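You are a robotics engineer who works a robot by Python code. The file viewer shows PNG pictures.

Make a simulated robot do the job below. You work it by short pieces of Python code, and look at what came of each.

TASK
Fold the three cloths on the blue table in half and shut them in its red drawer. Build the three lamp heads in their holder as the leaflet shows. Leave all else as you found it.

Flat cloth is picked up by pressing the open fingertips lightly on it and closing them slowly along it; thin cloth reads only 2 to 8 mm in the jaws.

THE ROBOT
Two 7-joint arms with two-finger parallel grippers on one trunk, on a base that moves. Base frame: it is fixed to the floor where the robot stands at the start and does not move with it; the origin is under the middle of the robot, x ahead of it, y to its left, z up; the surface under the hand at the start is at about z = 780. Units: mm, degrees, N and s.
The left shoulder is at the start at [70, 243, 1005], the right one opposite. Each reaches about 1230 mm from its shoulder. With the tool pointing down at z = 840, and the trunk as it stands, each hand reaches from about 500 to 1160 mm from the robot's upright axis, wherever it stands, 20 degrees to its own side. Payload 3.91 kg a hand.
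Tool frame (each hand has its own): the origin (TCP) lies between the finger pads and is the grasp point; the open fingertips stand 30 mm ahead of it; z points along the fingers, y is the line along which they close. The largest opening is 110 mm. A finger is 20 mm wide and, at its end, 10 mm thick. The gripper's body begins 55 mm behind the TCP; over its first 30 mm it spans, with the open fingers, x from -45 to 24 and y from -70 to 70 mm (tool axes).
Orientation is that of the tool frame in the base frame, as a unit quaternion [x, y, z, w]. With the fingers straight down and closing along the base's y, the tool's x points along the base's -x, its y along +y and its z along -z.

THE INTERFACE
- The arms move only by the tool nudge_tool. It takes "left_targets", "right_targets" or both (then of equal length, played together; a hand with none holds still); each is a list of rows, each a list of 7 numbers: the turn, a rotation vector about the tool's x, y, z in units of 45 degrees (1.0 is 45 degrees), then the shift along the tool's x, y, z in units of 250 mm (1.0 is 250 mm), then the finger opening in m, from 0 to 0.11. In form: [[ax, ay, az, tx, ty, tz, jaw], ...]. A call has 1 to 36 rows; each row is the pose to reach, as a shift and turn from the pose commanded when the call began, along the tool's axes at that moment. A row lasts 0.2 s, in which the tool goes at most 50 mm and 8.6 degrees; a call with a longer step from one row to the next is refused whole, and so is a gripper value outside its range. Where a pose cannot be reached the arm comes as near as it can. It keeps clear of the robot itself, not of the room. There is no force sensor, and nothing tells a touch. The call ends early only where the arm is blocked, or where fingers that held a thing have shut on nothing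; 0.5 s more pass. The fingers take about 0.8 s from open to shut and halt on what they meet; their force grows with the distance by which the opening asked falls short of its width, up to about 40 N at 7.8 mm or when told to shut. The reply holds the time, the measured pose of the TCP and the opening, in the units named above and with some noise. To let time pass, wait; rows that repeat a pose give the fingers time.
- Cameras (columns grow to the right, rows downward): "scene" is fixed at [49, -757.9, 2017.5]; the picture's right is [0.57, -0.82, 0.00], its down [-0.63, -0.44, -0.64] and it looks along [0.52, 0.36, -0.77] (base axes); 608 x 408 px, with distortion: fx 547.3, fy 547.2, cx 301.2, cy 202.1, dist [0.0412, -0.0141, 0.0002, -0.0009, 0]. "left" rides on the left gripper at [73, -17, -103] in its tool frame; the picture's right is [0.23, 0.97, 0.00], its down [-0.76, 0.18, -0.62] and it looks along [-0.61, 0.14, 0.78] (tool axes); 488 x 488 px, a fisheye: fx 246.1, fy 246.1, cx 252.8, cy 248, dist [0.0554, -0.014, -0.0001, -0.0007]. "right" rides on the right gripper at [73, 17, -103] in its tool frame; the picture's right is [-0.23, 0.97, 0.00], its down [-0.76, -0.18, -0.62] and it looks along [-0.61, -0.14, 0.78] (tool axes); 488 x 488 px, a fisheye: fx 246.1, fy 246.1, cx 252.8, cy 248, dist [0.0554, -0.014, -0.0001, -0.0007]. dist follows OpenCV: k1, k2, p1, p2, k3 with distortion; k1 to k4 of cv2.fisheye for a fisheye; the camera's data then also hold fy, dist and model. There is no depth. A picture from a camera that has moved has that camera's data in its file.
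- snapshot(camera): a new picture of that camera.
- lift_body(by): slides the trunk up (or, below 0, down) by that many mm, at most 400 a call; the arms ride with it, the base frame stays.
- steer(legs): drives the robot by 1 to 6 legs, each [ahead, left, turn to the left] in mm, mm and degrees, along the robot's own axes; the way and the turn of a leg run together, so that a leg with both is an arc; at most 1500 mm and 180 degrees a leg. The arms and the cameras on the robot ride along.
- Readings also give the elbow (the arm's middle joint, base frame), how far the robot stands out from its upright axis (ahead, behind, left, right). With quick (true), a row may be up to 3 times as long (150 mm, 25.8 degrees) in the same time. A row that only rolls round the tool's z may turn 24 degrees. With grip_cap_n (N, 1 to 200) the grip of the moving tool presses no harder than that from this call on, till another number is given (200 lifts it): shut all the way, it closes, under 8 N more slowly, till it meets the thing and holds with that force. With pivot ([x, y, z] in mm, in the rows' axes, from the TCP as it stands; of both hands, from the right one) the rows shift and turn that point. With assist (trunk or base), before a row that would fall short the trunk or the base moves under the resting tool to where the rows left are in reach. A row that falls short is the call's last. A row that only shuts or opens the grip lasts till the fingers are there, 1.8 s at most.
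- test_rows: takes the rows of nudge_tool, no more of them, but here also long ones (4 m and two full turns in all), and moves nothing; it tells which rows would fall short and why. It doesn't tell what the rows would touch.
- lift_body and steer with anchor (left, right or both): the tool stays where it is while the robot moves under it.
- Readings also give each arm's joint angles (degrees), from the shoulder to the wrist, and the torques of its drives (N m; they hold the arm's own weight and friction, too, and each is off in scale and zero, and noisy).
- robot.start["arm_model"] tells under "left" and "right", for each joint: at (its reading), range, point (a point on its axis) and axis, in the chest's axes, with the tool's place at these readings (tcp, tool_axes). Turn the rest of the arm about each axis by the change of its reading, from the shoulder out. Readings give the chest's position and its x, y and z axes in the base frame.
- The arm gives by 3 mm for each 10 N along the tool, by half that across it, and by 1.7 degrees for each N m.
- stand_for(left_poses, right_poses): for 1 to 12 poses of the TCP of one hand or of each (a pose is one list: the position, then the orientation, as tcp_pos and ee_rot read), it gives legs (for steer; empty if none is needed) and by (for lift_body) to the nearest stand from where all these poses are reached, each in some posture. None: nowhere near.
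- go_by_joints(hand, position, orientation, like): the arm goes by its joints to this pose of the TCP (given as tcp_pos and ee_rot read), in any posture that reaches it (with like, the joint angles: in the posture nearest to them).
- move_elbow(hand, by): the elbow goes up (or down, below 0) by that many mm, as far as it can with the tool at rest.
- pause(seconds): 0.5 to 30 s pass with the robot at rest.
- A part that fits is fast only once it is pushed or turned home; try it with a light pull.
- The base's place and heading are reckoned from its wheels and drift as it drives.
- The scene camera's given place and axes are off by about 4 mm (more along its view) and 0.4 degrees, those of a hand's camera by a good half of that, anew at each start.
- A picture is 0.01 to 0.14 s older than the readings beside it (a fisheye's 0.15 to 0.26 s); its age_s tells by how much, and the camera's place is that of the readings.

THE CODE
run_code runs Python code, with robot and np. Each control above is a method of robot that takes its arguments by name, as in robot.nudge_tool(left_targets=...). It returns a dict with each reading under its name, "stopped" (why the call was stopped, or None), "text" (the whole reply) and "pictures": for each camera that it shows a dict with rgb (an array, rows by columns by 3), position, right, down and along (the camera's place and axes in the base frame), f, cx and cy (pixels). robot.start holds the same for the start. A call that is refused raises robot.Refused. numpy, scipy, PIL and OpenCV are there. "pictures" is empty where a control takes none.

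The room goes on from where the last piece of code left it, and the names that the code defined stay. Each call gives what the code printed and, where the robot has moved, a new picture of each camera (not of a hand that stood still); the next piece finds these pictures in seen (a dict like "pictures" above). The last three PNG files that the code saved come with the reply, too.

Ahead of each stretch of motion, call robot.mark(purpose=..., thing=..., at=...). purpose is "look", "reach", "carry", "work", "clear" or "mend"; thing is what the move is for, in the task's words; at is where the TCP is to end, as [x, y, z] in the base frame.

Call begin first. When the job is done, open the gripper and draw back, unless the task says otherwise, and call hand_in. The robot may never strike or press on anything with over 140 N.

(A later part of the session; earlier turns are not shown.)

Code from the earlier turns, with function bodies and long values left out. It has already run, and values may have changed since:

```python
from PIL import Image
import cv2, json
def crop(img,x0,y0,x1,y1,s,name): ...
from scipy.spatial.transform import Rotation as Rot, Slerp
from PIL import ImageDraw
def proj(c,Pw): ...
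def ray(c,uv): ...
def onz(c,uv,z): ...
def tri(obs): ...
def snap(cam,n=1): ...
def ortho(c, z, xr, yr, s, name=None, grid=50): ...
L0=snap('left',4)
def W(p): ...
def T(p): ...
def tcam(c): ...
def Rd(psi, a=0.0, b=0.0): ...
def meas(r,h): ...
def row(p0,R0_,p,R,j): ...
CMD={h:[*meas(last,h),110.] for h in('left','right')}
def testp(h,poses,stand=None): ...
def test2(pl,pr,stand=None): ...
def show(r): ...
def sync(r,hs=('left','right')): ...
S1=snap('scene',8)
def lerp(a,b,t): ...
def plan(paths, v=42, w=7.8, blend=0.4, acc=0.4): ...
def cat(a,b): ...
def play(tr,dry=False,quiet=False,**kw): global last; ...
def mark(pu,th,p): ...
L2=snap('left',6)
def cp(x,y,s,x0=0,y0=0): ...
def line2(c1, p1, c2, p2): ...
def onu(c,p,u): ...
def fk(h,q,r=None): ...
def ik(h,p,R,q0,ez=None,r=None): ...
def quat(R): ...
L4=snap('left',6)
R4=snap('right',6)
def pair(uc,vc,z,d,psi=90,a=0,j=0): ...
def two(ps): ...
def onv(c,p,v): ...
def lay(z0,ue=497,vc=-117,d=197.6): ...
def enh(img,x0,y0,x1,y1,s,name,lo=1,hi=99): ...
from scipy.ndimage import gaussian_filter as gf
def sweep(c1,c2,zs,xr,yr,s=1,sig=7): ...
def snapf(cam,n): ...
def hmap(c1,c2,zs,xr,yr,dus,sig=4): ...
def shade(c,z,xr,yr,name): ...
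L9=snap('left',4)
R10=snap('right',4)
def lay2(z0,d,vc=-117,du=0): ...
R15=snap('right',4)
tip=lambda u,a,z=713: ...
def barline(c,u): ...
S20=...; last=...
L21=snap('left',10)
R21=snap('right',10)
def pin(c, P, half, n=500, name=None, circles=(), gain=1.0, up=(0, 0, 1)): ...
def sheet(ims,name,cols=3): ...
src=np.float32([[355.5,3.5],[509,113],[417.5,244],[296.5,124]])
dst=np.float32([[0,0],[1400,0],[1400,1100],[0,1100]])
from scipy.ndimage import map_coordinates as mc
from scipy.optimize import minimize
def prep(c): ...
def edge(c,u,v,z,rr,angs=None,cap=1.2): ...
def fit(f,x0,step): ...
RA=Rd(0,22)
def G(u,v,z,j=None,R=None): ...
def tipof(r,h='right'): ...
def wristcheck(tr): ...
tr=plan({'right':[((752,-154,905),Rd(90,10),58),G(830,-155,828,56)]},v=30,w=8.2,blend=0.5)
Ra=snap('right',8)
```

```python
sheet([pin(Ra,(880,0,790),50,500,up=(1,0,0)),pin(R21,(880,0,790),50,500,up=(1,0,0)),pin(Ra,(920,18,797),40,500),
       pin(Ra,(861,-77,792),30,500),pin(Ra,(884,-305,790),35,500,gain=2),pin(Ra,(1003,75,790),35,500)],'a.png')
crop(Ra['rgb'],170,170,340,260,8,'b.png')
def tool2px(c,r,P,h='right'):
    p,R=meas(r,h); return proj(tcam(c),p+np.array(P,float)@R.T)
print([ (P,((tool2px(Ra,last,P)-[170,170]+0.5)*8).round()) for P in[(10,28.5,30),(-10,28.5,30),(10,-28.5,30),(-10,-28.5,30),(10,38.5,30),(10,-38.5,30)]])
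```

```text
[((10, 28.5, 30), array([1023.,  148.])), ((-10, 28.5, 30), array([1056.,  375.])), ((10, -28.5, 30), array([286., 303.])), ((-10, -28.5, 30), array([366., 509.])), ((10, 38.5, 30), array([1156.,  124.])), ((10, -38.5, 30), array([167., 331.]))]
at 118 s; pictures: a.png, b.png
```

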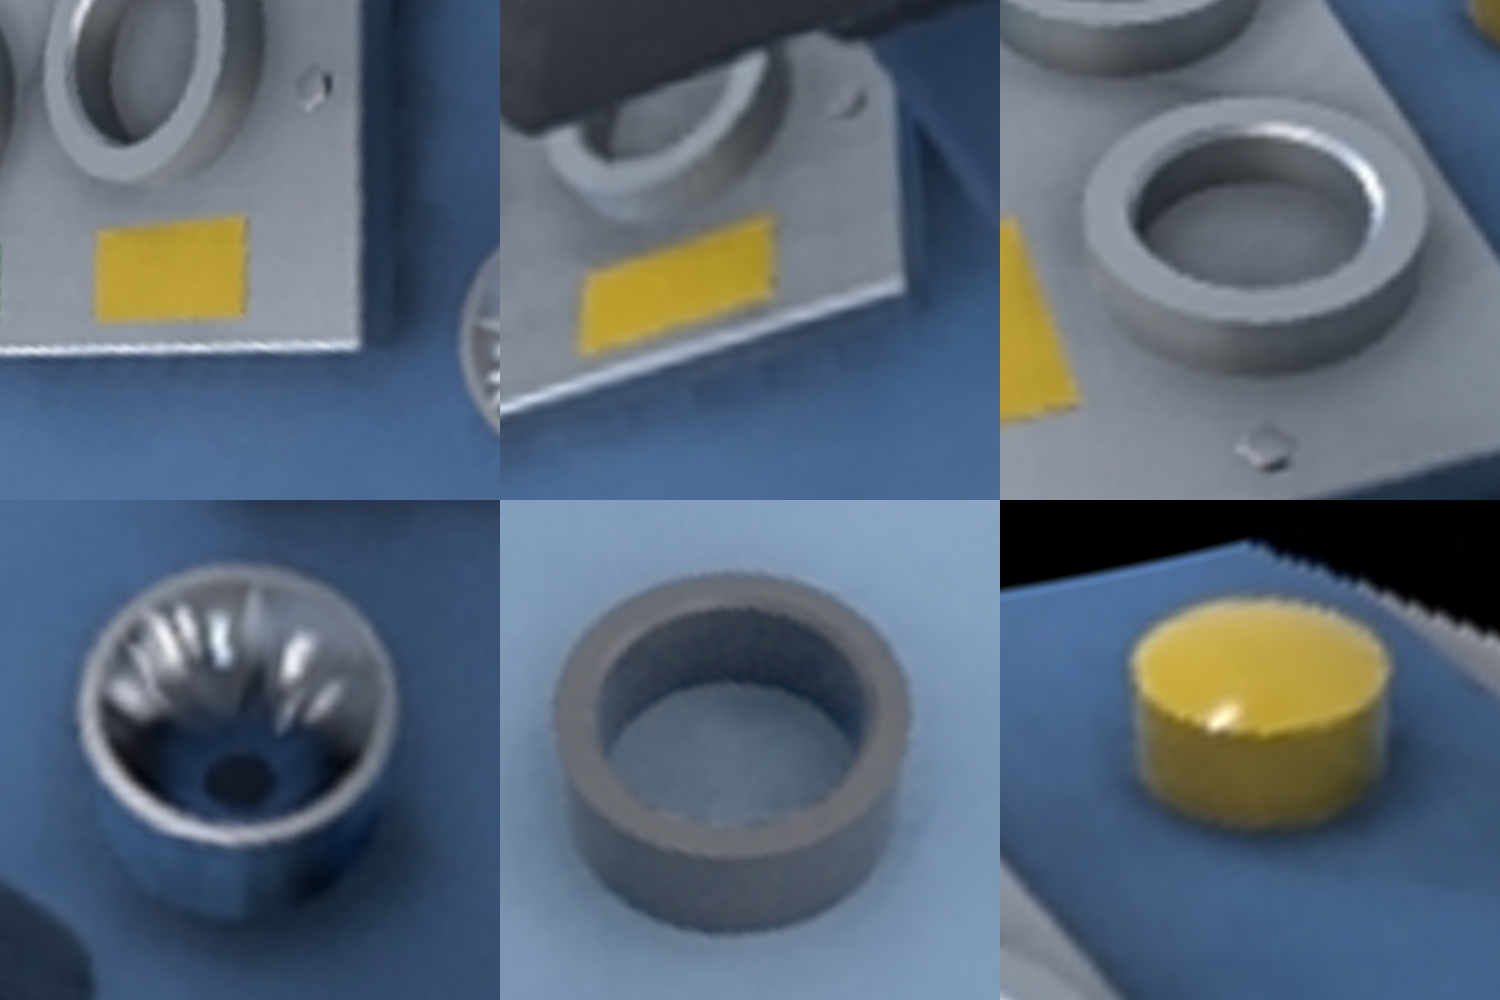

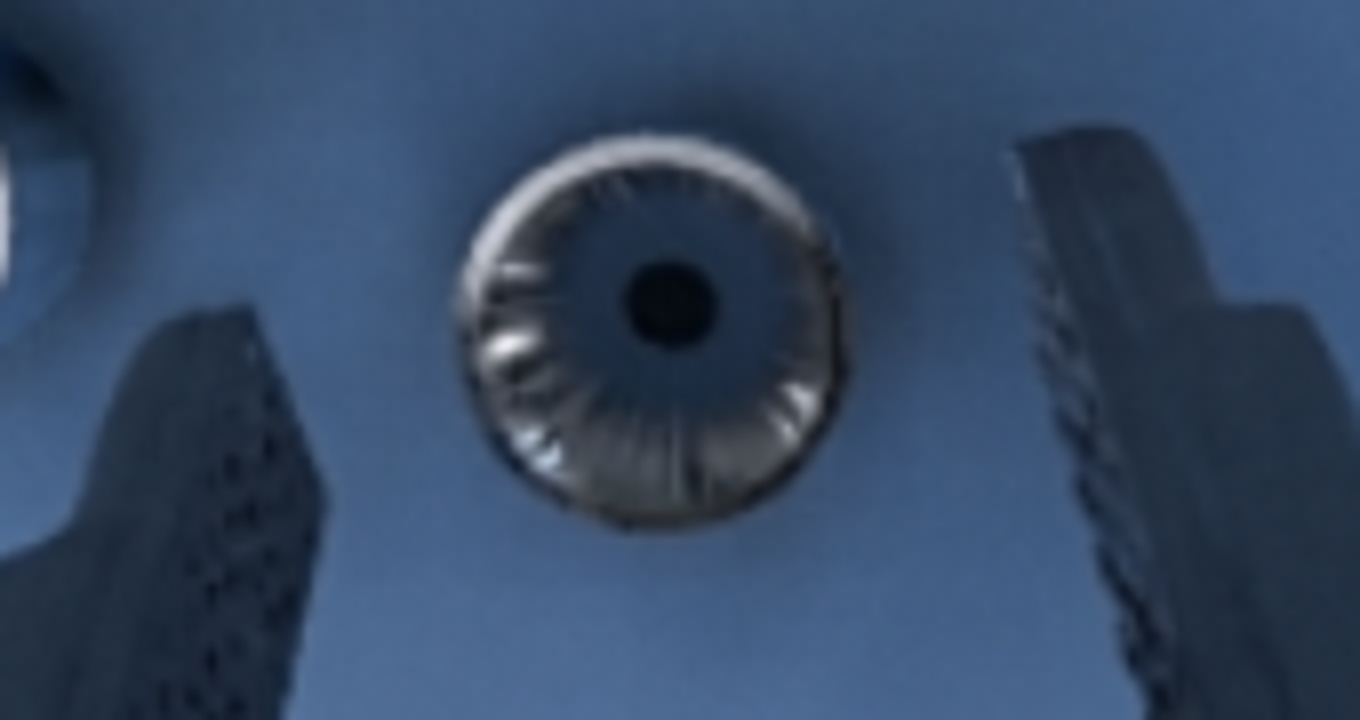

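```python
# shift the right camera by its measured mounting error (tool y)
def fixR(c,r=None):
    r=r or last; R=Rot.from_quat(r['right_ee_rot']).as_matrix(); c=dict(c); c['position']=c['position']+1.9*R[:,1]; return c
def rs(n=8):
    rr=[robot.snapshot(camera='right') for i in range(n)]; cs=[x['pictures']['right'] for x in rr]
    c=dict(cs[-1]); c['rgb']=np.mean([x['rgb'].astype(float) for x in cs],0).round().astype(np.uint8)
    for k in ['position','right','down','along']: c[k]=np.mean([x[k] for x in cs],0)
    c=fixR(c)
    if 'right_tcp_pos' in rr[0]: c['tip']=np.mean([tipof(x) for x in rr],0)
    else: c['tip']=tipof(last)
    return c
Ra=rs(8); print(Ra['tip'], 'right_tcp_pos' in robot.snapshot(camera='right'))
x,s=fit(lambda x:edge(Ra,x[0],x[1],805,x[2]),(830.5,-152.7,17.6),(0.5,0.5,0.3)); print(x,s)
mark('reach','reflector',G(x[0],x[1],797.5)[0])
play(plan({'right':[G(x[0],x[1],812,52),G(x[0],x[1],797.5,48)]},v=[14,9]),quiet=True)
r=play({'right':[G(x[0],x[1],797.5,0)]},grip_cap_n=20)
Rb=rs(8); print(Rb['tip'])
pin(Rb,(x[0],x[1],805),35,700,'a.png',circles=[(x[0],x[1],805,17.6)])
```

```text
[ 830.26894711 -155.25073946  827.5877893 ] False
[ 830.61963159 -152.48580919   17.88936224] 1.383848728784254
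rows 1
stopped: None clock 120.3 base [81.4, -35.5, -20.0] chest z 1084.5
left [699.3 136.4 874.5] err [ 0.6  0.  -0.8] rot 0.11 jaw 82.5 q [100.9, 46.3, -118.5, 143.2, 19.7, -86.1, 18.9] elb [ 549.  609. 1143.] tq [36.44, -4.13, 13.35, 3.72, -0.73, -0.54, 0.25]
right [ 822.9 -152.3  824.8] err [ 0.6  0.2 -0.5] rot 0.22 jaw 35.0 q [76.3, 46.7, -82.7, 118.5, -121.0, 85.1, 71.9] elb [ 548. -613.  996.] tq [43.64, 5.32, 18.78, 4.03, -0.25, -0.28, 0.09]
[ 831.21301466 -152.36608482  796.9956572 ]
at 120 s; pictures: scene, right, a.png
```

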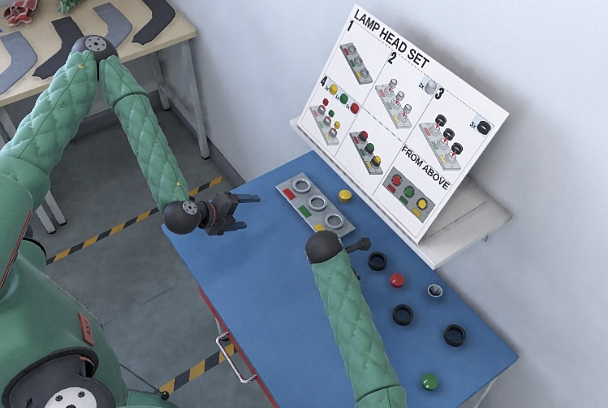

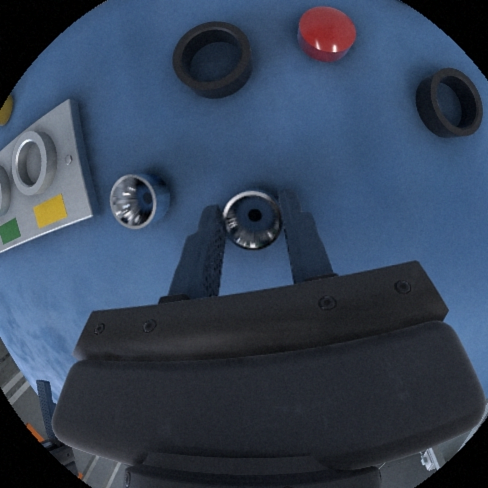

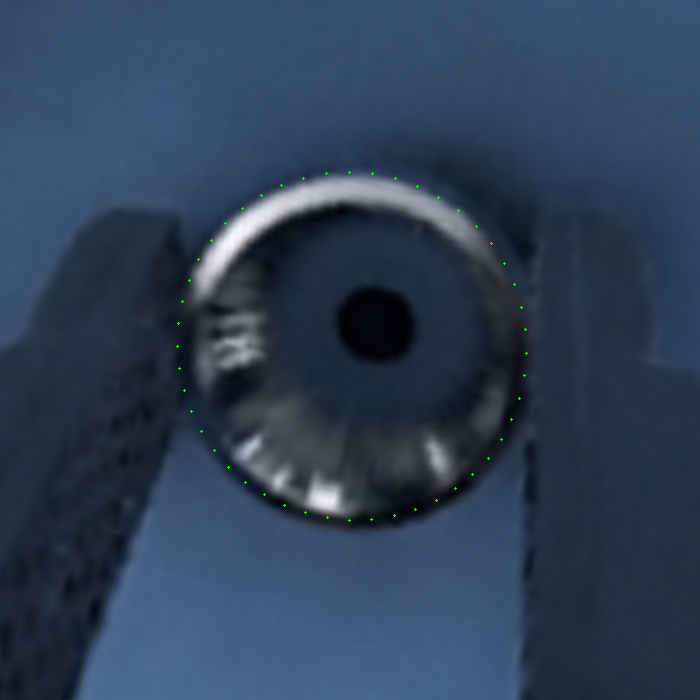

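```python
u0,v0=x[0],x[1]
tr=plan({'right':[G(u0,v0,833),G(850,60,833),G(880,176,830)]},v=[18,42,36],blend=[0.2,0.45,0])
print(wristcheck(tr)); play(tr,dry=True)
mark('carry','reflector',G(920,176,809)[0]); r=play(tr)
Rc1=rs(10); La=snap('left',8)
ortho(tcam(Rc1),804,(840,970),(-30,220),4.8,'a.png',grid=10); print(tcam(Rc1)['position'],Rc1['tip'])
```

```text
50.3
rows 13 every row is in reach
rows 13
stopped: None clock 123.8 base [81.4, -35.5, -20.0] chest z 1084.8
left [699.4 137.6 874.4] err [ 0.7  1.2 -0.9] rot 0.16 jaw 82.5 q [100.9, 46.1, -118.4, 143.3, 19.7, -86.4, 19.0] elb [ 550.  608. 1144.] tq [36.0, -4.47, 13.35, 3.57, -0.71, -0.65, 0.3]
right [874.  176.2 856.4] err [ 2.2  0.2 -1.4] rot 0.28 jaw 34.6 q [80.5, 11.5, -83.6, 94.5, -121.5, 91.7, 81.1] elb [ 690. -315. 1001.] tq [53.45, 0.27, 21.81, 4.93, -0.15, -0.34, -0.15]
[904.32678944 157.70246746 979.0006232 ] [882.34675224 176.15541612 828.63536894]
at 124 s; pictures: scene, right, a.png
```

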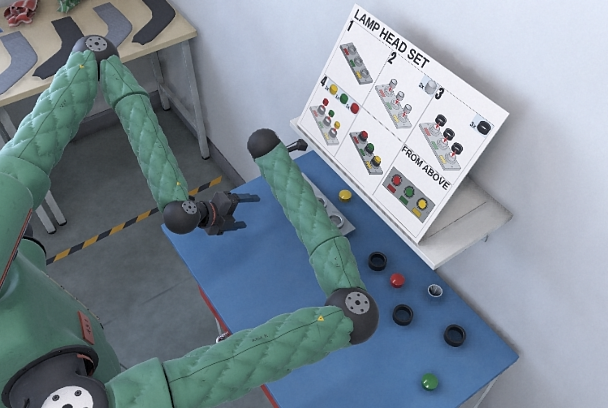

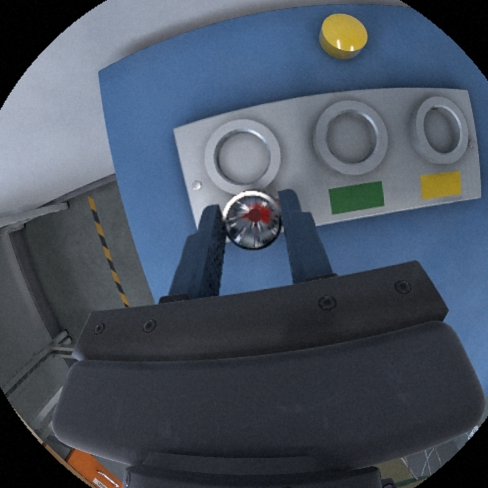

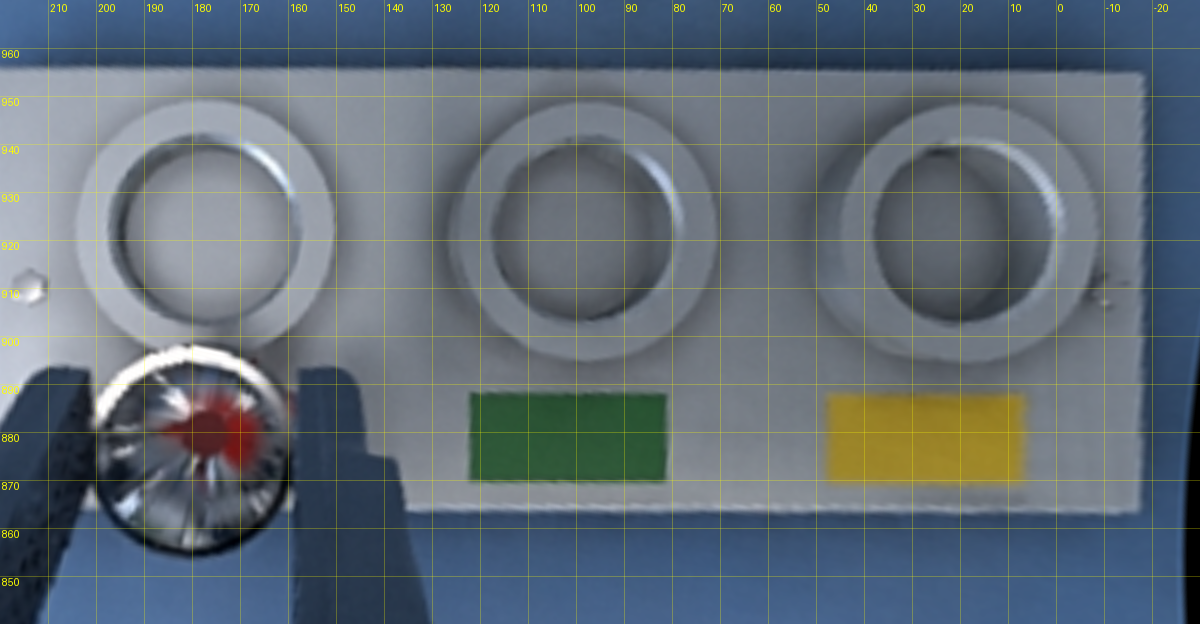

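```python
SO={}
for nm,v_,an in(('red',177,np.r_[-130:131:3]),('green',98,np.r_[0:360:3]),('yellow',18,np.r_[0:360:3])):
    x,s=fit(lambda x:edge(Rc1,x[0],x[1],804,x[2],an),(922,v_,26.9),(.5,.5,.3)); SO[nm]=x; print(nm,x.round(2),round(s,2))
for nm in('green','yellow'):
    x,s=fit(lambda x:edge(Rc1,x[0],x[1],x[2],x[3])+edge(Ra,x[0],x[1],x[2],x[3]),(*SO[nm][:2],804,26.8),(.5,.5,.5,.3)); print('two views',nm,x.round(2))
    x,s=fit(lambda x:edge(Rc1,x[0],x[1],x[2],x[3])+edge(fixR(R21,{'right_ee_rot':quat(Rd(180))}),x[0],x[1],x[2],x[3]),(*SO[nm][:2],804,26.8),(.5,.5,.5,.3)); print('two views R21',nm,x.round(2))
def inhand(c,dz,r0,angs=None):
    t=c['tip']; x,s=fit(lambda x:edge(c,x[0],x[1],t[2]+dz,x[2],angs),(t[0]-0.8,t[1],r0),(.5,.5,.3)); return np.array([x[0]-t[0],x[1]-t[1],x[2]]).round(2)
an=np.r_[-65:66:3,115:246:3]
print(inhand(Rb,8,17.8,an),inhand(Rc1,8,17.8,an))
x,s=fit(lambda x:edge(Rc1,x[0],x[1],799,x[2]),(1005,75,17.6),(.5,.5,.3)); print('yellow lens',x)
ih=inhand(Rc1,8,17.8,an); t=Rc1['tip']
sheet([pin(Rc1,(*SO['red'][:2],804),35,600,circles=[(*SO['red'][:2],804,SO['red'][2]),(*SO['red'][:2],792,18.3)]),pin(Rc1,(t[0],t[1],t[2]+8),30,600,circles=[(t[0]+ih[0],t[1]+ih[1],t[2]+8,ih[2])]),
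       pin(La,(t[0]+20,t[1],812),45,600),pin(Rc1,(*SO['yellow'][:2],804),35,600,circles=[(*SO['yellow'][:2],804,SO['yellow'][2]),(*SO['yellow'][:2],792,18.3)])],'a.png',2)
```

```text
red [922.22 177.38  26.89] 1.01
green [921.84  97.72  26.86] 0.94
yellow [921.48  18.32  26.78] 0.9
two views green [921.83  98.23 805.55  26.72]
two views R21 green [921.8   97.59 803.26  26.98]
two views yellow [921.54  18.64 804.46  26.89]
two views R21 yellow [921.48  17.55 802.93  27.02]
[-1.26 -0.25 17.88] [-1.14 -0.03 17.85]
yellow lens [1007.12260272   80.48500471   17.86644694]
at 124 s; pictures: a.png
```

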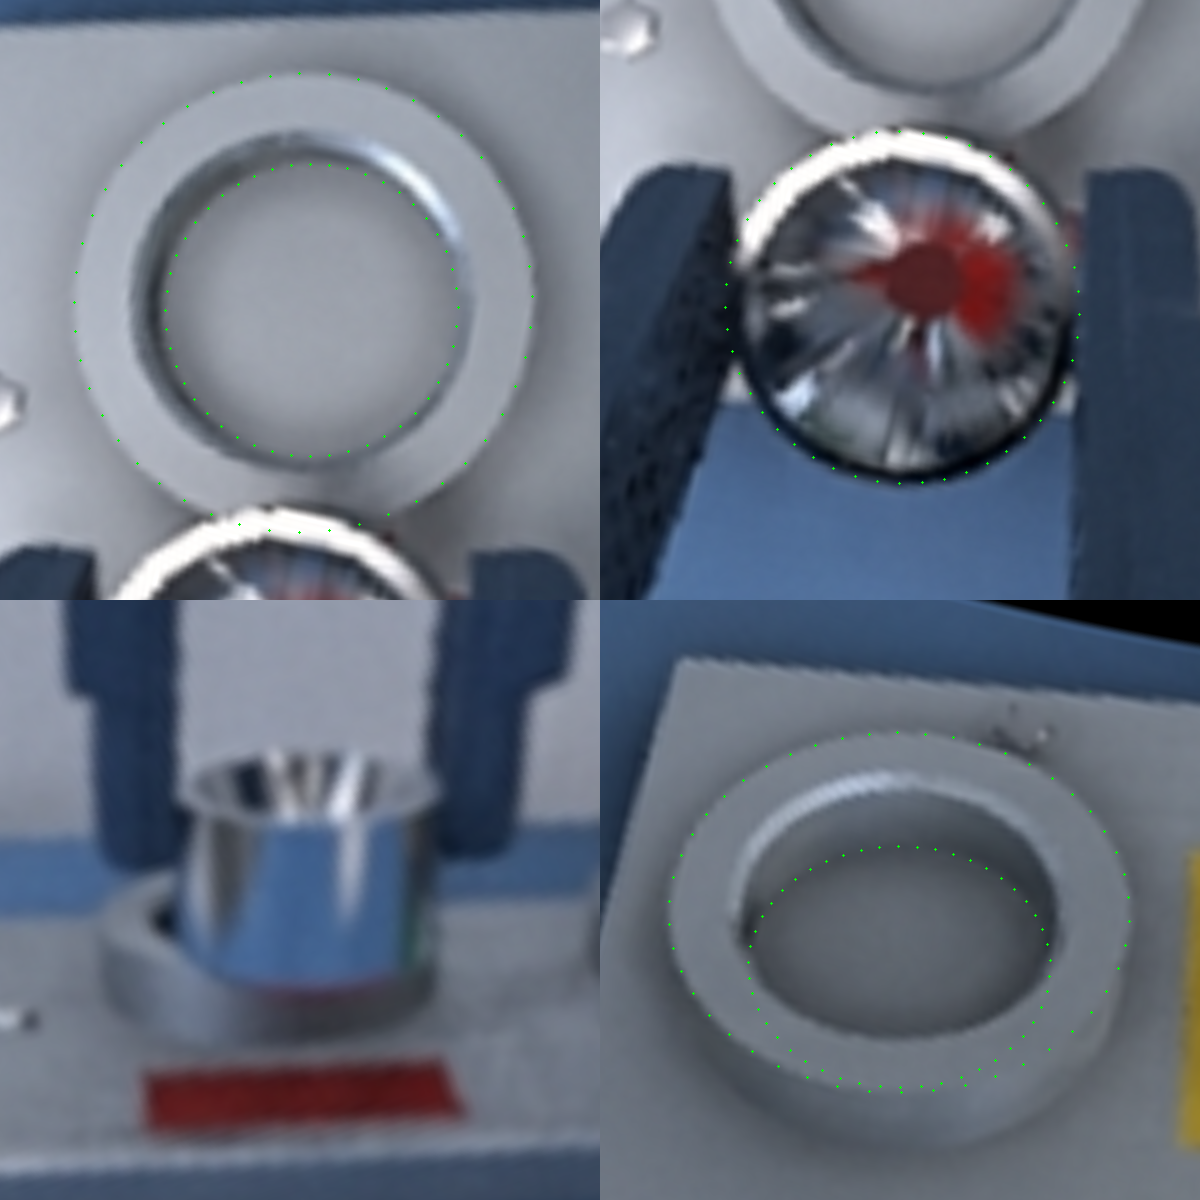

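```python
def ctip(): 
    p,R,j=CMD['right']; return p+30*R[:,2]-[3,0,0]
tg=np.array([923.3,177.4])
e=Rc1['tip']-ctip(); print(e)
r=play(plan({'right':[G(tg[0]-e[0]/2-6,tg[1],829),G(tg[0]-e[0]/2,tg[1],824)]},v=[16,6],blend=0.4))
Rd1=rs(8); La=snap('left',6); print(Rd1['tip'],inhand(Rd1,8,17.8,an))
x,s=fit(lambda x:edge(Rd1,x[0],x[1],803.5,x[2],np.r_[-60:61:3,120:241:3]),SO['red'],(.5,.5,.3)); print(x)
sheet([pin(Rd1,(*SO['red'][:2],804),40,600,circles=[(*SO['red'][:2],804,SO['red'][2])]),pin(La,(922,177,812),45,600)],'a.png',2)
```

```text
[ 2.34675224  0.15541612 -1.36463106]
rows 7
stopped: None clock 125.8 base [81.4, -35.5, -20.0] chest z 1084.8
left [699.4 137.4 874.4] err [ 0.7  1.  -0.9] rot 0.11 jaw 82.5 q [100.9, 46.1, -118.4, 143.3, 19.7, -86.4, 19.0] elb [ 551.  608. 1144.] tq [36.24, -3.44, 13.45, 3.7, -0.73, -0.51, 0.29]
right [915.7 177.2 850.9] err [ 1.8 -0.2 -0.9] rot 0.28 jaw 34.6 q [80.7, 10.3, -83.5, 88.6, -121.5, 89.3, 77.0] elb [ 692. -304. 1002.] tq [54.54, -0.08, 21.96, 5.33, -0.11, -0.27, -0.21]
[924.04601511 177.14611108 823.13536894] [-0.99 -0.15 17.85]
[923.26574487 177.8017158   26.26447157]
at 126 s; pictures: scene, right, a.png
```

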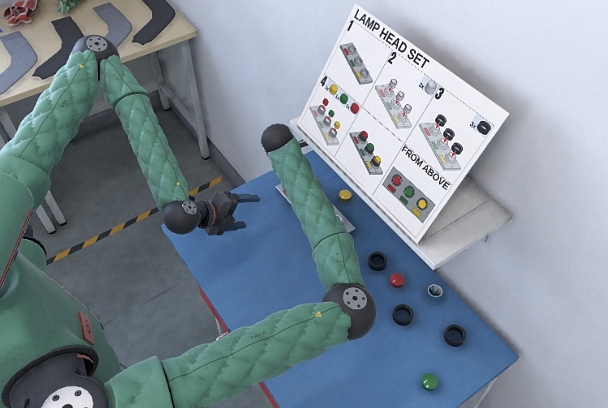

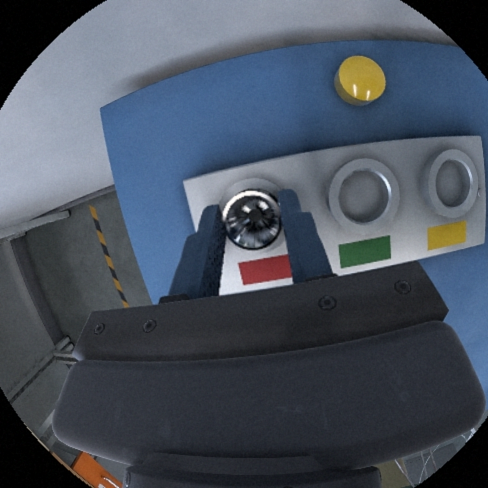

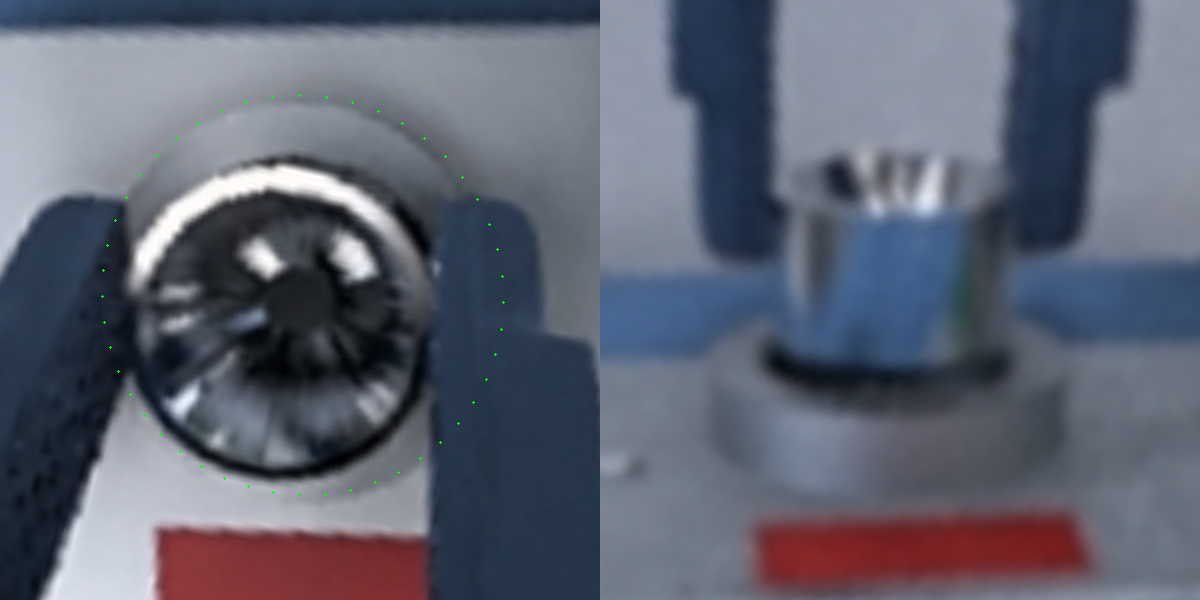

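```python
x,s=fit(lambda x:edge(Rd1,x[0],x[1],804,x[2]),SO['green'],(.5,.5,.3)); print(x,SO['green'])
c0=ctip(); e0=Rd1['tip']-c0
cu,cv_=c0[0]-1.3,c0[1]+0.2
def rep(r): 
    t=tipof(r); print('tip',t.round(1),'err',(t-ctip()).round(1),'jaw',r['right_gripper_width'],'tq',r['right_joint torques'])
mark('work','reflector',G(cu,cv_,808)[0])
r=play({'right':[G(cu,cv_,z,0) for z in(823,821,818.5,816,813.5,811,809,807.5)]},quiet=True); print(e0); rep(r)
La=snap('left',6); Rd2=rs(6); print(inhand(Rd2,8,17.8,an))
sheet([pin(Rd2,(*SO['red'][:2],804),40,600),pin(La,(922,177,812),45,600)],'a.png',2)
```

```text
[921.03418309  98.26034475  26.76857501] [921.84210718  97.71662054  26.85555843]
[ 1.91939123 -0.25388892 -0.86463106]
tip [922.2 177.3 808.8] err [ 1.3 -0.3  1.3] jaw 34.6 tq [53.17, 0.46, 18.52, 3.96, -0.21, -0.27, -0.12]
[-1.13 -0.19 17.9 ]
at 128 s; pictures: scene, right, a.png
```

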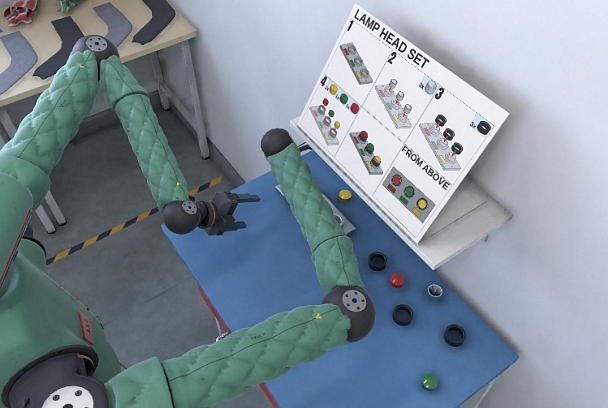

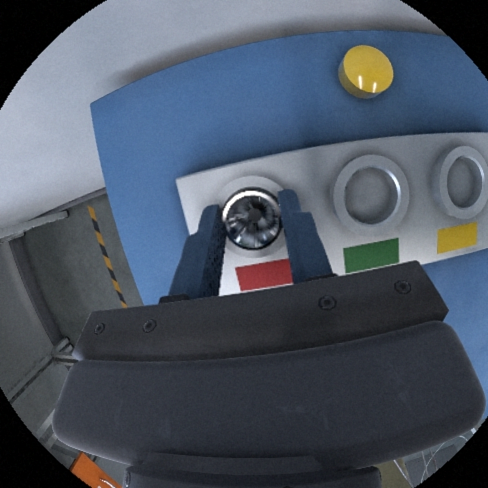

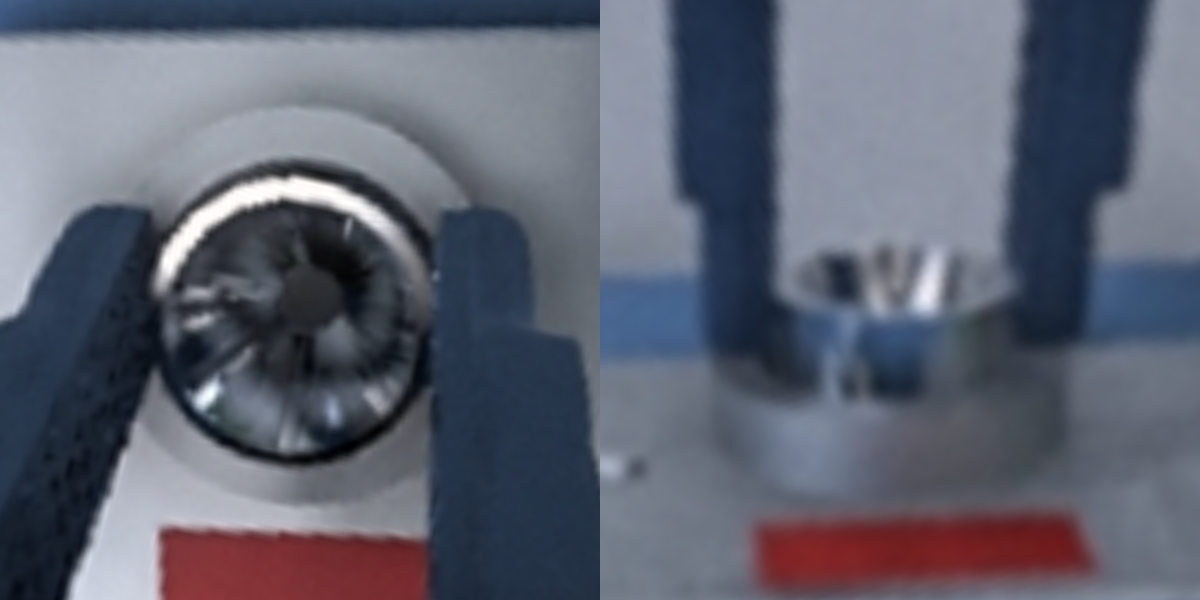

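```python
for zs in[(805.5,804),(802,800.5)]:
    r=play({'right':[G(cu,cv_,z,0) for z in zs]},quiet=True); rep(r)
La=snap('left',6); Rd3=rs(6); print(inhand(Rd3,8,17.8,an))
sheet([pin(Rd3,(*SO['red'][:2],804),40,600),pin(La,(922,177,812),45,600)],'a.png',2)
```

```text
tip [922.3 177.2 808.6] err [ 1.5 -0.4  4.6] jaw 34.6 tq [46.98, 1.04, 14.35, 3.51, 0.13, -0.56, -0.1]
tip [922.4 177.3 808.6] err [ 1.5 -0.3  8.1] jaw 34.6 tq [41.92, 0.66, 10.51, 3.37, 0.87, -0.53, -0.3]
[-1.14 -0.12 17.92]
at 129 s; pictures: scene, a.png
```

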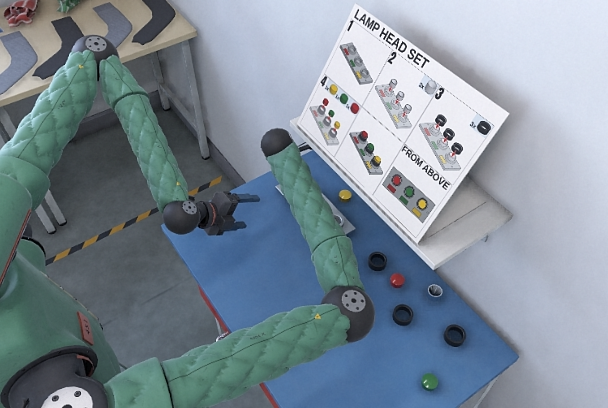

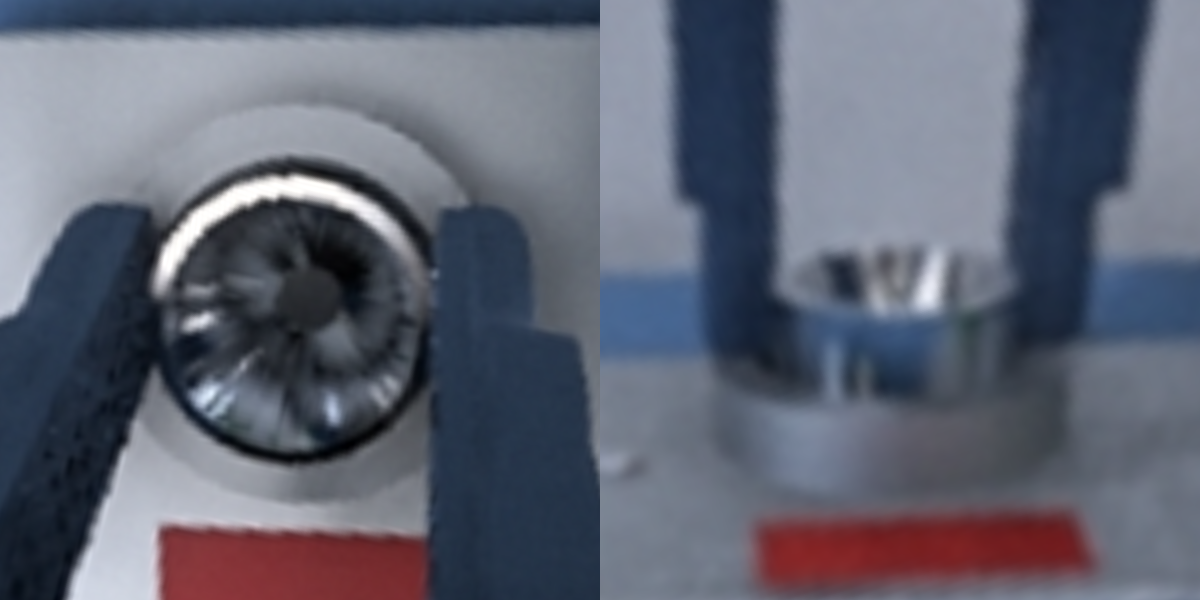

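```python
r=play({'right':[G(cu,cv_,z,0) for z in(806,810,812)]},quiet=True); rep(r)
Rd4=rs(6); print(inhand(Rd4,8,17.8,an))
```

```text
tip [922.1 177.2 812. ] err [ 1.3 -0.4  0. ] jaw 34.6 tq [54.81, 1.28, 21.16, 3.7, -0.3, -0.33, -0.32]
[-1.12 -0.06 17.93]
at 130 s; pictures: scene, right
```

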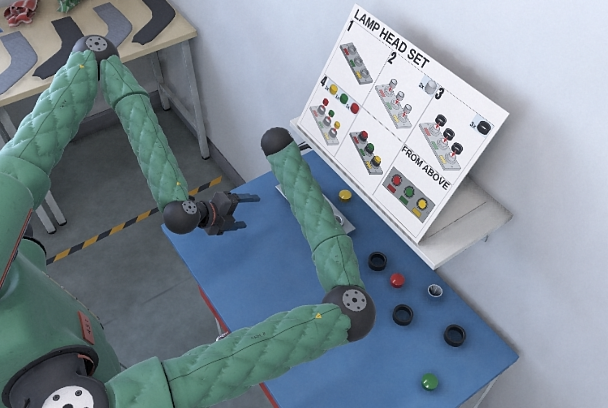

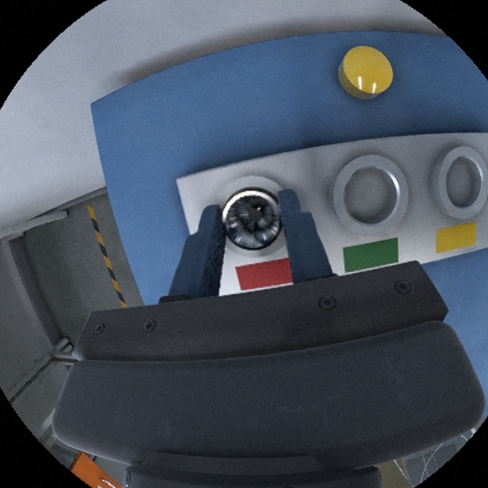

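```python
Lb=snapf('left',24)
def vert(c,u,vr,zr,s,name=None):
    vs=np.arange(vr[1],vr[0],-1/s); zs=np.arange(zr[1],zr[0],-1/s); Zz,Vv=np.meshgrid(zs,vs,indexing='ij')
    uv=proj(tcam(c),np.stack([np.full_like(Zz,u),Vv,Zz],-1)).astype(np.float32)
    im=np.clip(cv2.remap(c['rgb'].astype(np.float32),uv[...,0],uv[...,1],cv2.INTER_CUBIC),0,255).astype(np.uint8)
    I=Image.fromarray(im); D=ImageDraw.Draw(I,'RGBA')
    for z in np.arange(np.ceil(zr[0]/5)*5,zr[1],5): D.line([(0,(zr[1]-z)*s),(25,(zr[1]-z)*s)],fill=(255,255,0,255)); D.text((28,(zr[1]-z)*s-5),str(int(z)),fill=(255,255,0,255))
    if name: I.save(name)
    return im,zs
print(T(onz(Rc1,proj(tcam(Rc1),[863.3,60,804]),792)))
im,zs=vert(Lb,860.3,(60,230),(765,835),7,'a.png')
pr_=im[:,500:900].mean(1); 
for z,p_ in list(zip(zs,pr_))[::4]:
    if 774<z<798: print(round(z,1),p_.round())
vert(L4,863.3,(-30,100),(765,815),8,'b.png')
vert(R15,863.3,(-30,100),(765,815),8,'c.png'); 
```

```text
[860.47495117  53.27686639 792.        ]
797.9 [78. 98. 94.]
797.3 [79. 97. 94.]
796.7 [80. 96. 96.]
796.1 [82. 97. 98.]
795.6 [ 84.  98. 101.]
795.0 [ 87.  99. 104.]
794.4 [ 90. 101. 108.]
793.9 [ 94. 104. 113.]
793.3 [100. 109. 120.]
792.7 [108. 117. 129.]
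792.1 [117. 125. 139.]
791.6 [123. 132. 147.]
791.0 [124. 133. 150.]
790.4 [117. 127. 146.]
789.9 [104. 116. 135.]
789.3 [ 89. 102. 123.]
788.7 [ 76.  89. 111.]
788.1 [ 67.  81. 104.]
787.6 [ 63.  78. 101.]
787.0 [ 61.  77. 100.]
786.4 [ 62.  77. 100.]
785.9 [ 62.  77. 100.]
785.3 [ 62.  77. 100.]
784.7 [62. 76. 99.]
784.1 [61. 76. 99.]
783.6 [61. 75. 98.]
783.0 [59. 74. 97.]
782.4 [58. 73. 96.]
781.9 [55. 71. 95.]
781.3 [53. 70. 94.]
780.7 [51. 69. 95.]
780.1 [50. 69. 97.]
779.6 [ 50.  71. 100.]
779.0 [ 51.  73. 103.]
778.4 [ 52.  75. 106.]
777.9 [ 53.  76. 109.]
777.3 [ 53.  77. 110.]
776.7 [ 54.  78. 112.]
776.1 [ 54.  79. 113.]
775.6 [ 55.  80. 114.]
775.0 [ 55.  81. 116.]
774.4 [ 56.  82. 118.]
at 130 s; pictures: a.png, b.png, c.png
```

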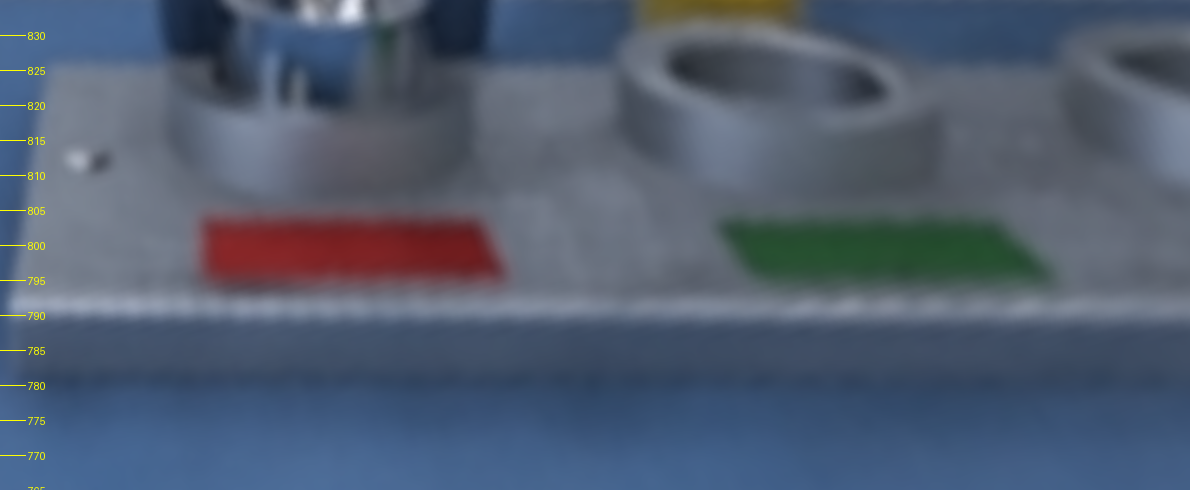

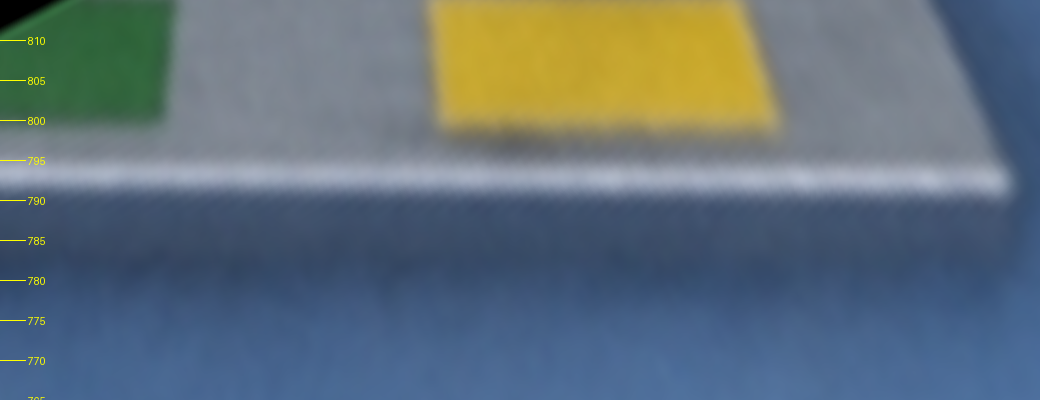

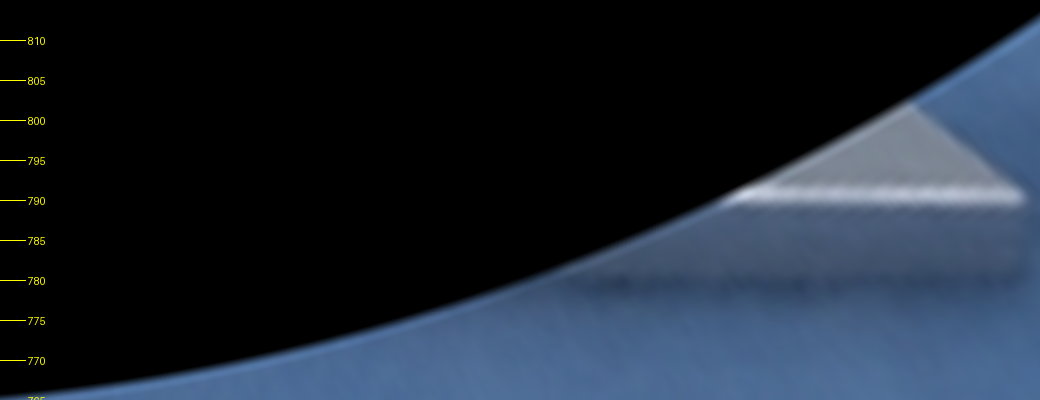

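```python
mark('work','reflector',G(cu,cv_,811)[0])
play({'right':[G(cu,cv_,811.0,0),G(cu,cv_,811.0,41)]},quiet=True)
r=play({'right':[G(cu,cv_,811.0,0)]},quiet=True,grip_cap_n=35); rep(r)
Re=rs(6); print(inhand(Re,5.5,17.8,an))
for zs in[(807,803,799),(795,792,790)]:
    r=play({'right':[G(cu,cv_,z,0) for z in zs]},quiet=True); rep(r)
Re2=rs(6); print(inhand(Re2,5.5,17.8,an))
r=play({'right':[G(cu,cv_,z,0) for z in(798,806,811,814)]},quiet=True); rep(r)
Re3=rs(6); print(inhand(Re3,5.5,17.8,an))
```

```text
tip [922.6 177.4 811. ] err [ 1.8 -0.2  0. ] jaw 34.6 tq [56.36, -0.4, 20.82, 4.74, -0.2, -0.17, 0.03]
[-1.46 -0.24 17.93]
tip [922.4 177.3 811. ] err [ 1.6 -0.3 12. ] jaw 34.6 tq [34.67, -1.17, 6.11, 1.53, 1.82, -0.13, -0.04]
tip [922.3 177.5 807.9] err [ 1.5 -0.1 17.9] jaw 34.6 tq [24.83, -0.18, -2.4, 1.36, 2.78, -0.58, 0.03]
[-0.82  0.34 17.44]
tip [922.3 177.3 814.2] err [ 1.4 -0.3  0.2] jaw 34.6 tq [53.59, 0.02, 19.91, 4.12, -0.07, 0.16, -0.08]
[-0.9   0.45 17.5 ]
at 134 s; pictures: scene
```

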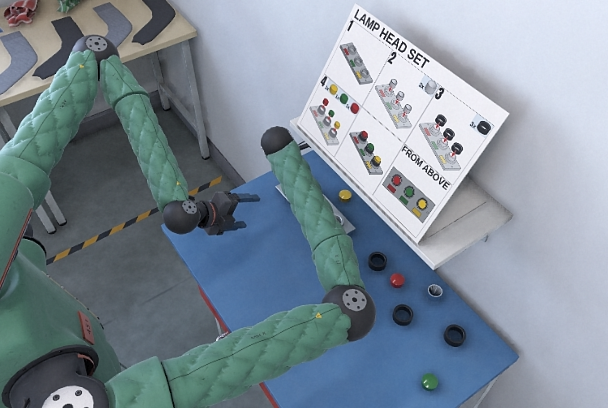

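```python
def raw(c,s=8,box=(205,170,305,270)):
    return np.array(Image.fromarray(np.clip(c['rgb'],0,255).astype(np.uint8)[box[1]:box[3],box[0]:box[2]]).resize(((box[2]-box[0])*s,(box[3]-box[1])*s),Image.BICUBIC))
sheet([raw(c,4) for c in(Rd3,Rd4,Re,Re2,Re3)],'a.png',3)
for c in(Rd3,Rd4,Re,Re2,Re3):
    best=[]
    for dz in np.arange(3,12,0.5):
        t=c['tip']; x,s=fit(lambda x:edge(c,x[0],x[1],t[2]+dz,17.88,an)+edge(c,x[0],x[1],t[2]+dz,15.4,np.r_[-60:61:3]),(t[0]-1.2,t[1]-.1),(.2,.2)); best.append((round(s,3),dz,(x-t[:2]).round(2)))
    print(c['tip'].round(1),max(best,key=lambda b:b[0]))
Lc=snapf('left',12)
sheet([pin(La,(922,177,812),45,600),pin(Lc,(922,177,812),45,600)],'b.png',2)
```

```text
[922.4 177.3 808.6] (np.float64(4.363), np.float64(8.0), array([-1.23, -0.17]))
[922.1 177.2 812. ] (np.float64(4.381), np.float64(8.0), array([-1.21, -0.08]))
[922.6 177.4 811. ] (np.float64(4.272), np.float64(5.0), array([-1.65, -0.22]))
[922.3 177.5 807.9] (np.float64(4.373), np.float64(8.5), array([-1.45, -0.19]))
[922.3 177.3 814.2] (np.float64(4.402), np.float64(8.5), array([-1.43, -0.06]))
at 134 s; pictures: a.png, b.png
```

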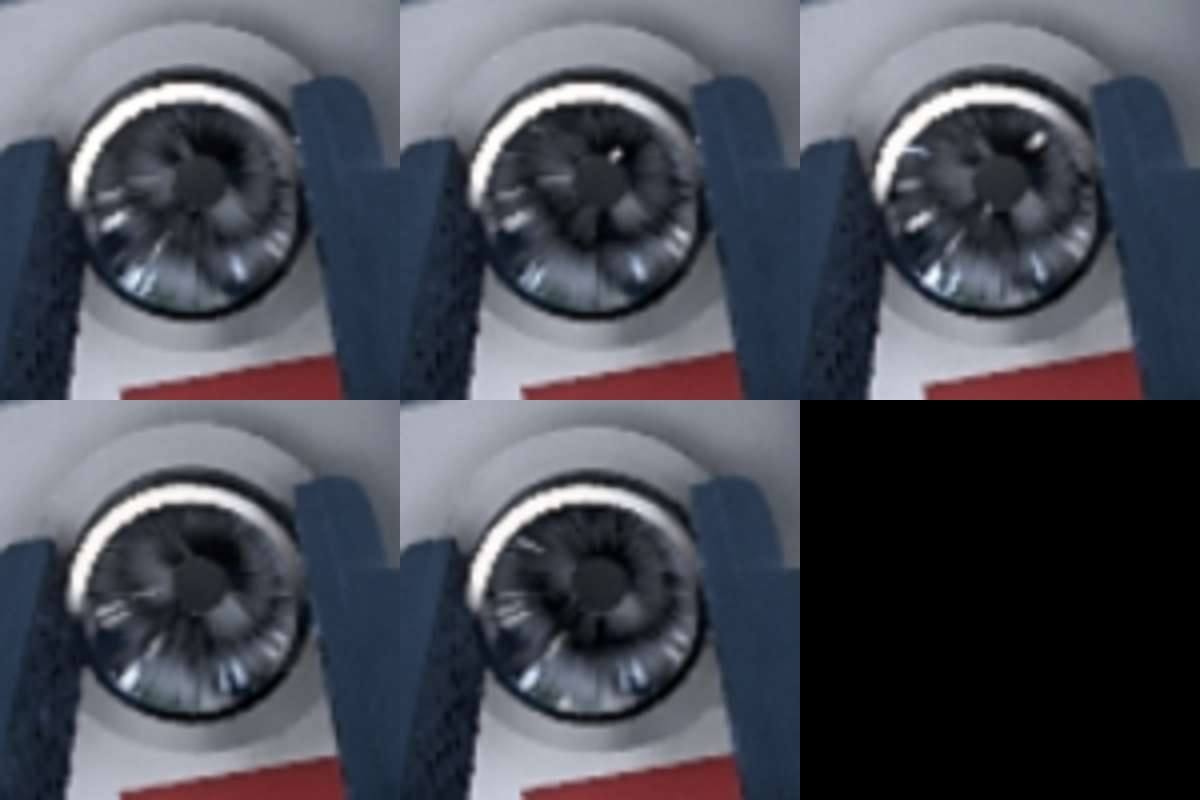

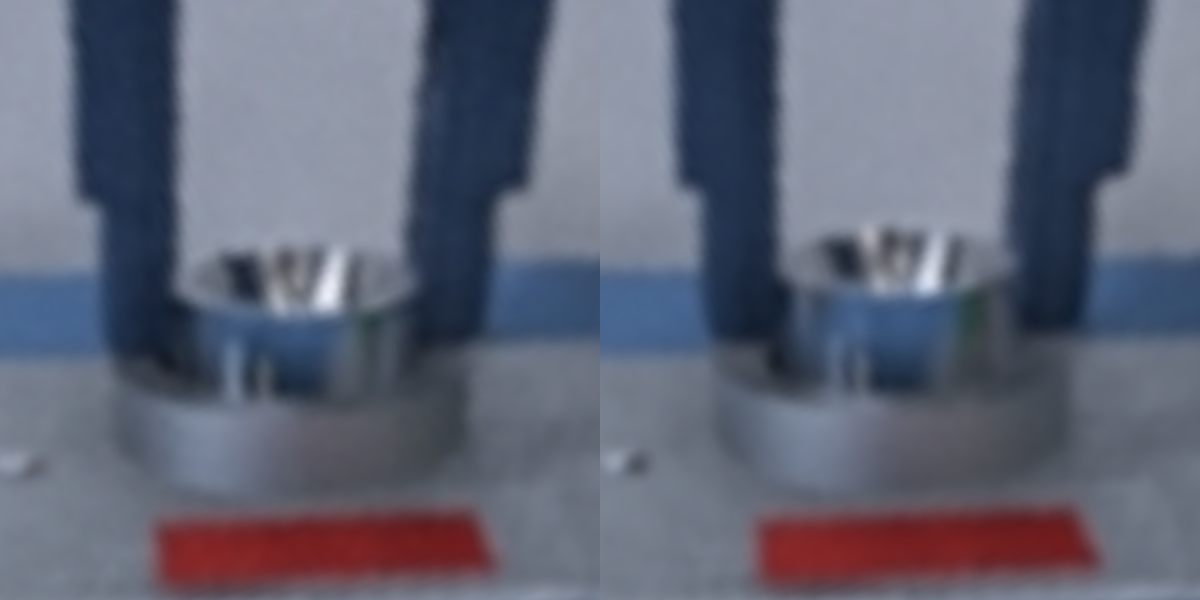

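```python
Ra_=fixR(Ra,{'right_ee_rot':quat(RA)}) if False else Ra
xA,s=fit(lambda x:edge(Ra,x[0],x[1],805,x[2]),(862,-78,17.8),(.7,.7,.3)); print('A',xA,s)
for nm,g,z,rr in(('ring1',(936,-151),800,24),('ring2',(884,-305),800,24),('red',(938,-227),797,17.9)):
    x,s=fit(lambda x:edge(Ra,x[0],x[1],z,x[2]),(*g,rr),(.7,.7,.3)); print(nm,x.round(1),s)
mark('carry','reflector',G(cu,cv_,808)[0])
play({'right':[G(cu,cv_,z,0) for z in(811,808.5,807.5)]},quiet=True)
mark('clear','reflector',G(cu,cv_,835)[0])
play({'right':[G(cu,cv_,808.5,46)]},quiet=True)
mark('reach','reflector',G(xA[0],xA[1],797.5)[0])
tr=plan({'right':[G(cu,cv_,836,48),G(880,0,836,54),G(xA[0],xA[1],830,54),G(xA[0],xA[1],817,54)]},v=[16,42,36,10],blend=[0.3,0.45,0.4,0])
print(wristcheck(tr)); r=play(tr)
Rf=rs(6)
x,s=fit(lambda x:edge(Rf,x[0],x[1],805,x[2]),xA,(.5,.5,.3)); print(x,s,Rf['tip'])
pin(Rf,(x[0],x[1],805),45,600,'a.png',circles=[(x[0],x[1],805,x[2])]);
```

```text
A [860.28601464 -77.41387554  16.89319503] 1.4042630246140249
ring1 [ 937.7 -150.    24.5] 0.9819443836038212
ring2 [ 886.4 -306.5   24.3] 1.1345083854533649
red [ 941.6 -225.    18.1] 1.1581338299967556
31.1
rows 13
stopped: None clock 139.1 base [81.4, -35.5, -20.0] chest z 1084.3
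left [699.4 136.9 874.5] err [ 0.7  0.5 -0.8] rot 0.11 jaw 82.5 q [101.0, 46.3, -118.4, 143.3, 19.7, -86.2, 18.9] elb [ 549.  609. 1143.] tq [36.24, -4.18, 13.41, 3.99, -0.67, -0.61, 0.23]
right [852.8 -77.6 844.6] err [ 0.7 -0.1 -0.2] rot 0.27 jaw 53.6 q [78.3, 38.0, -82.4, 112.9, -120.2, 87.5, 73.9] elb [ 601. -548.  999.] tq [46.94, 3.37, 18.9, 3.8, -0.27, -0.31, -0.19]
[860.5631729  -77.69519298  16.94494049] 1.3381347075233099 [861.15704359 -77.56990833 816.83613594]
at 139 s; pictures: scene, right, a.png
```

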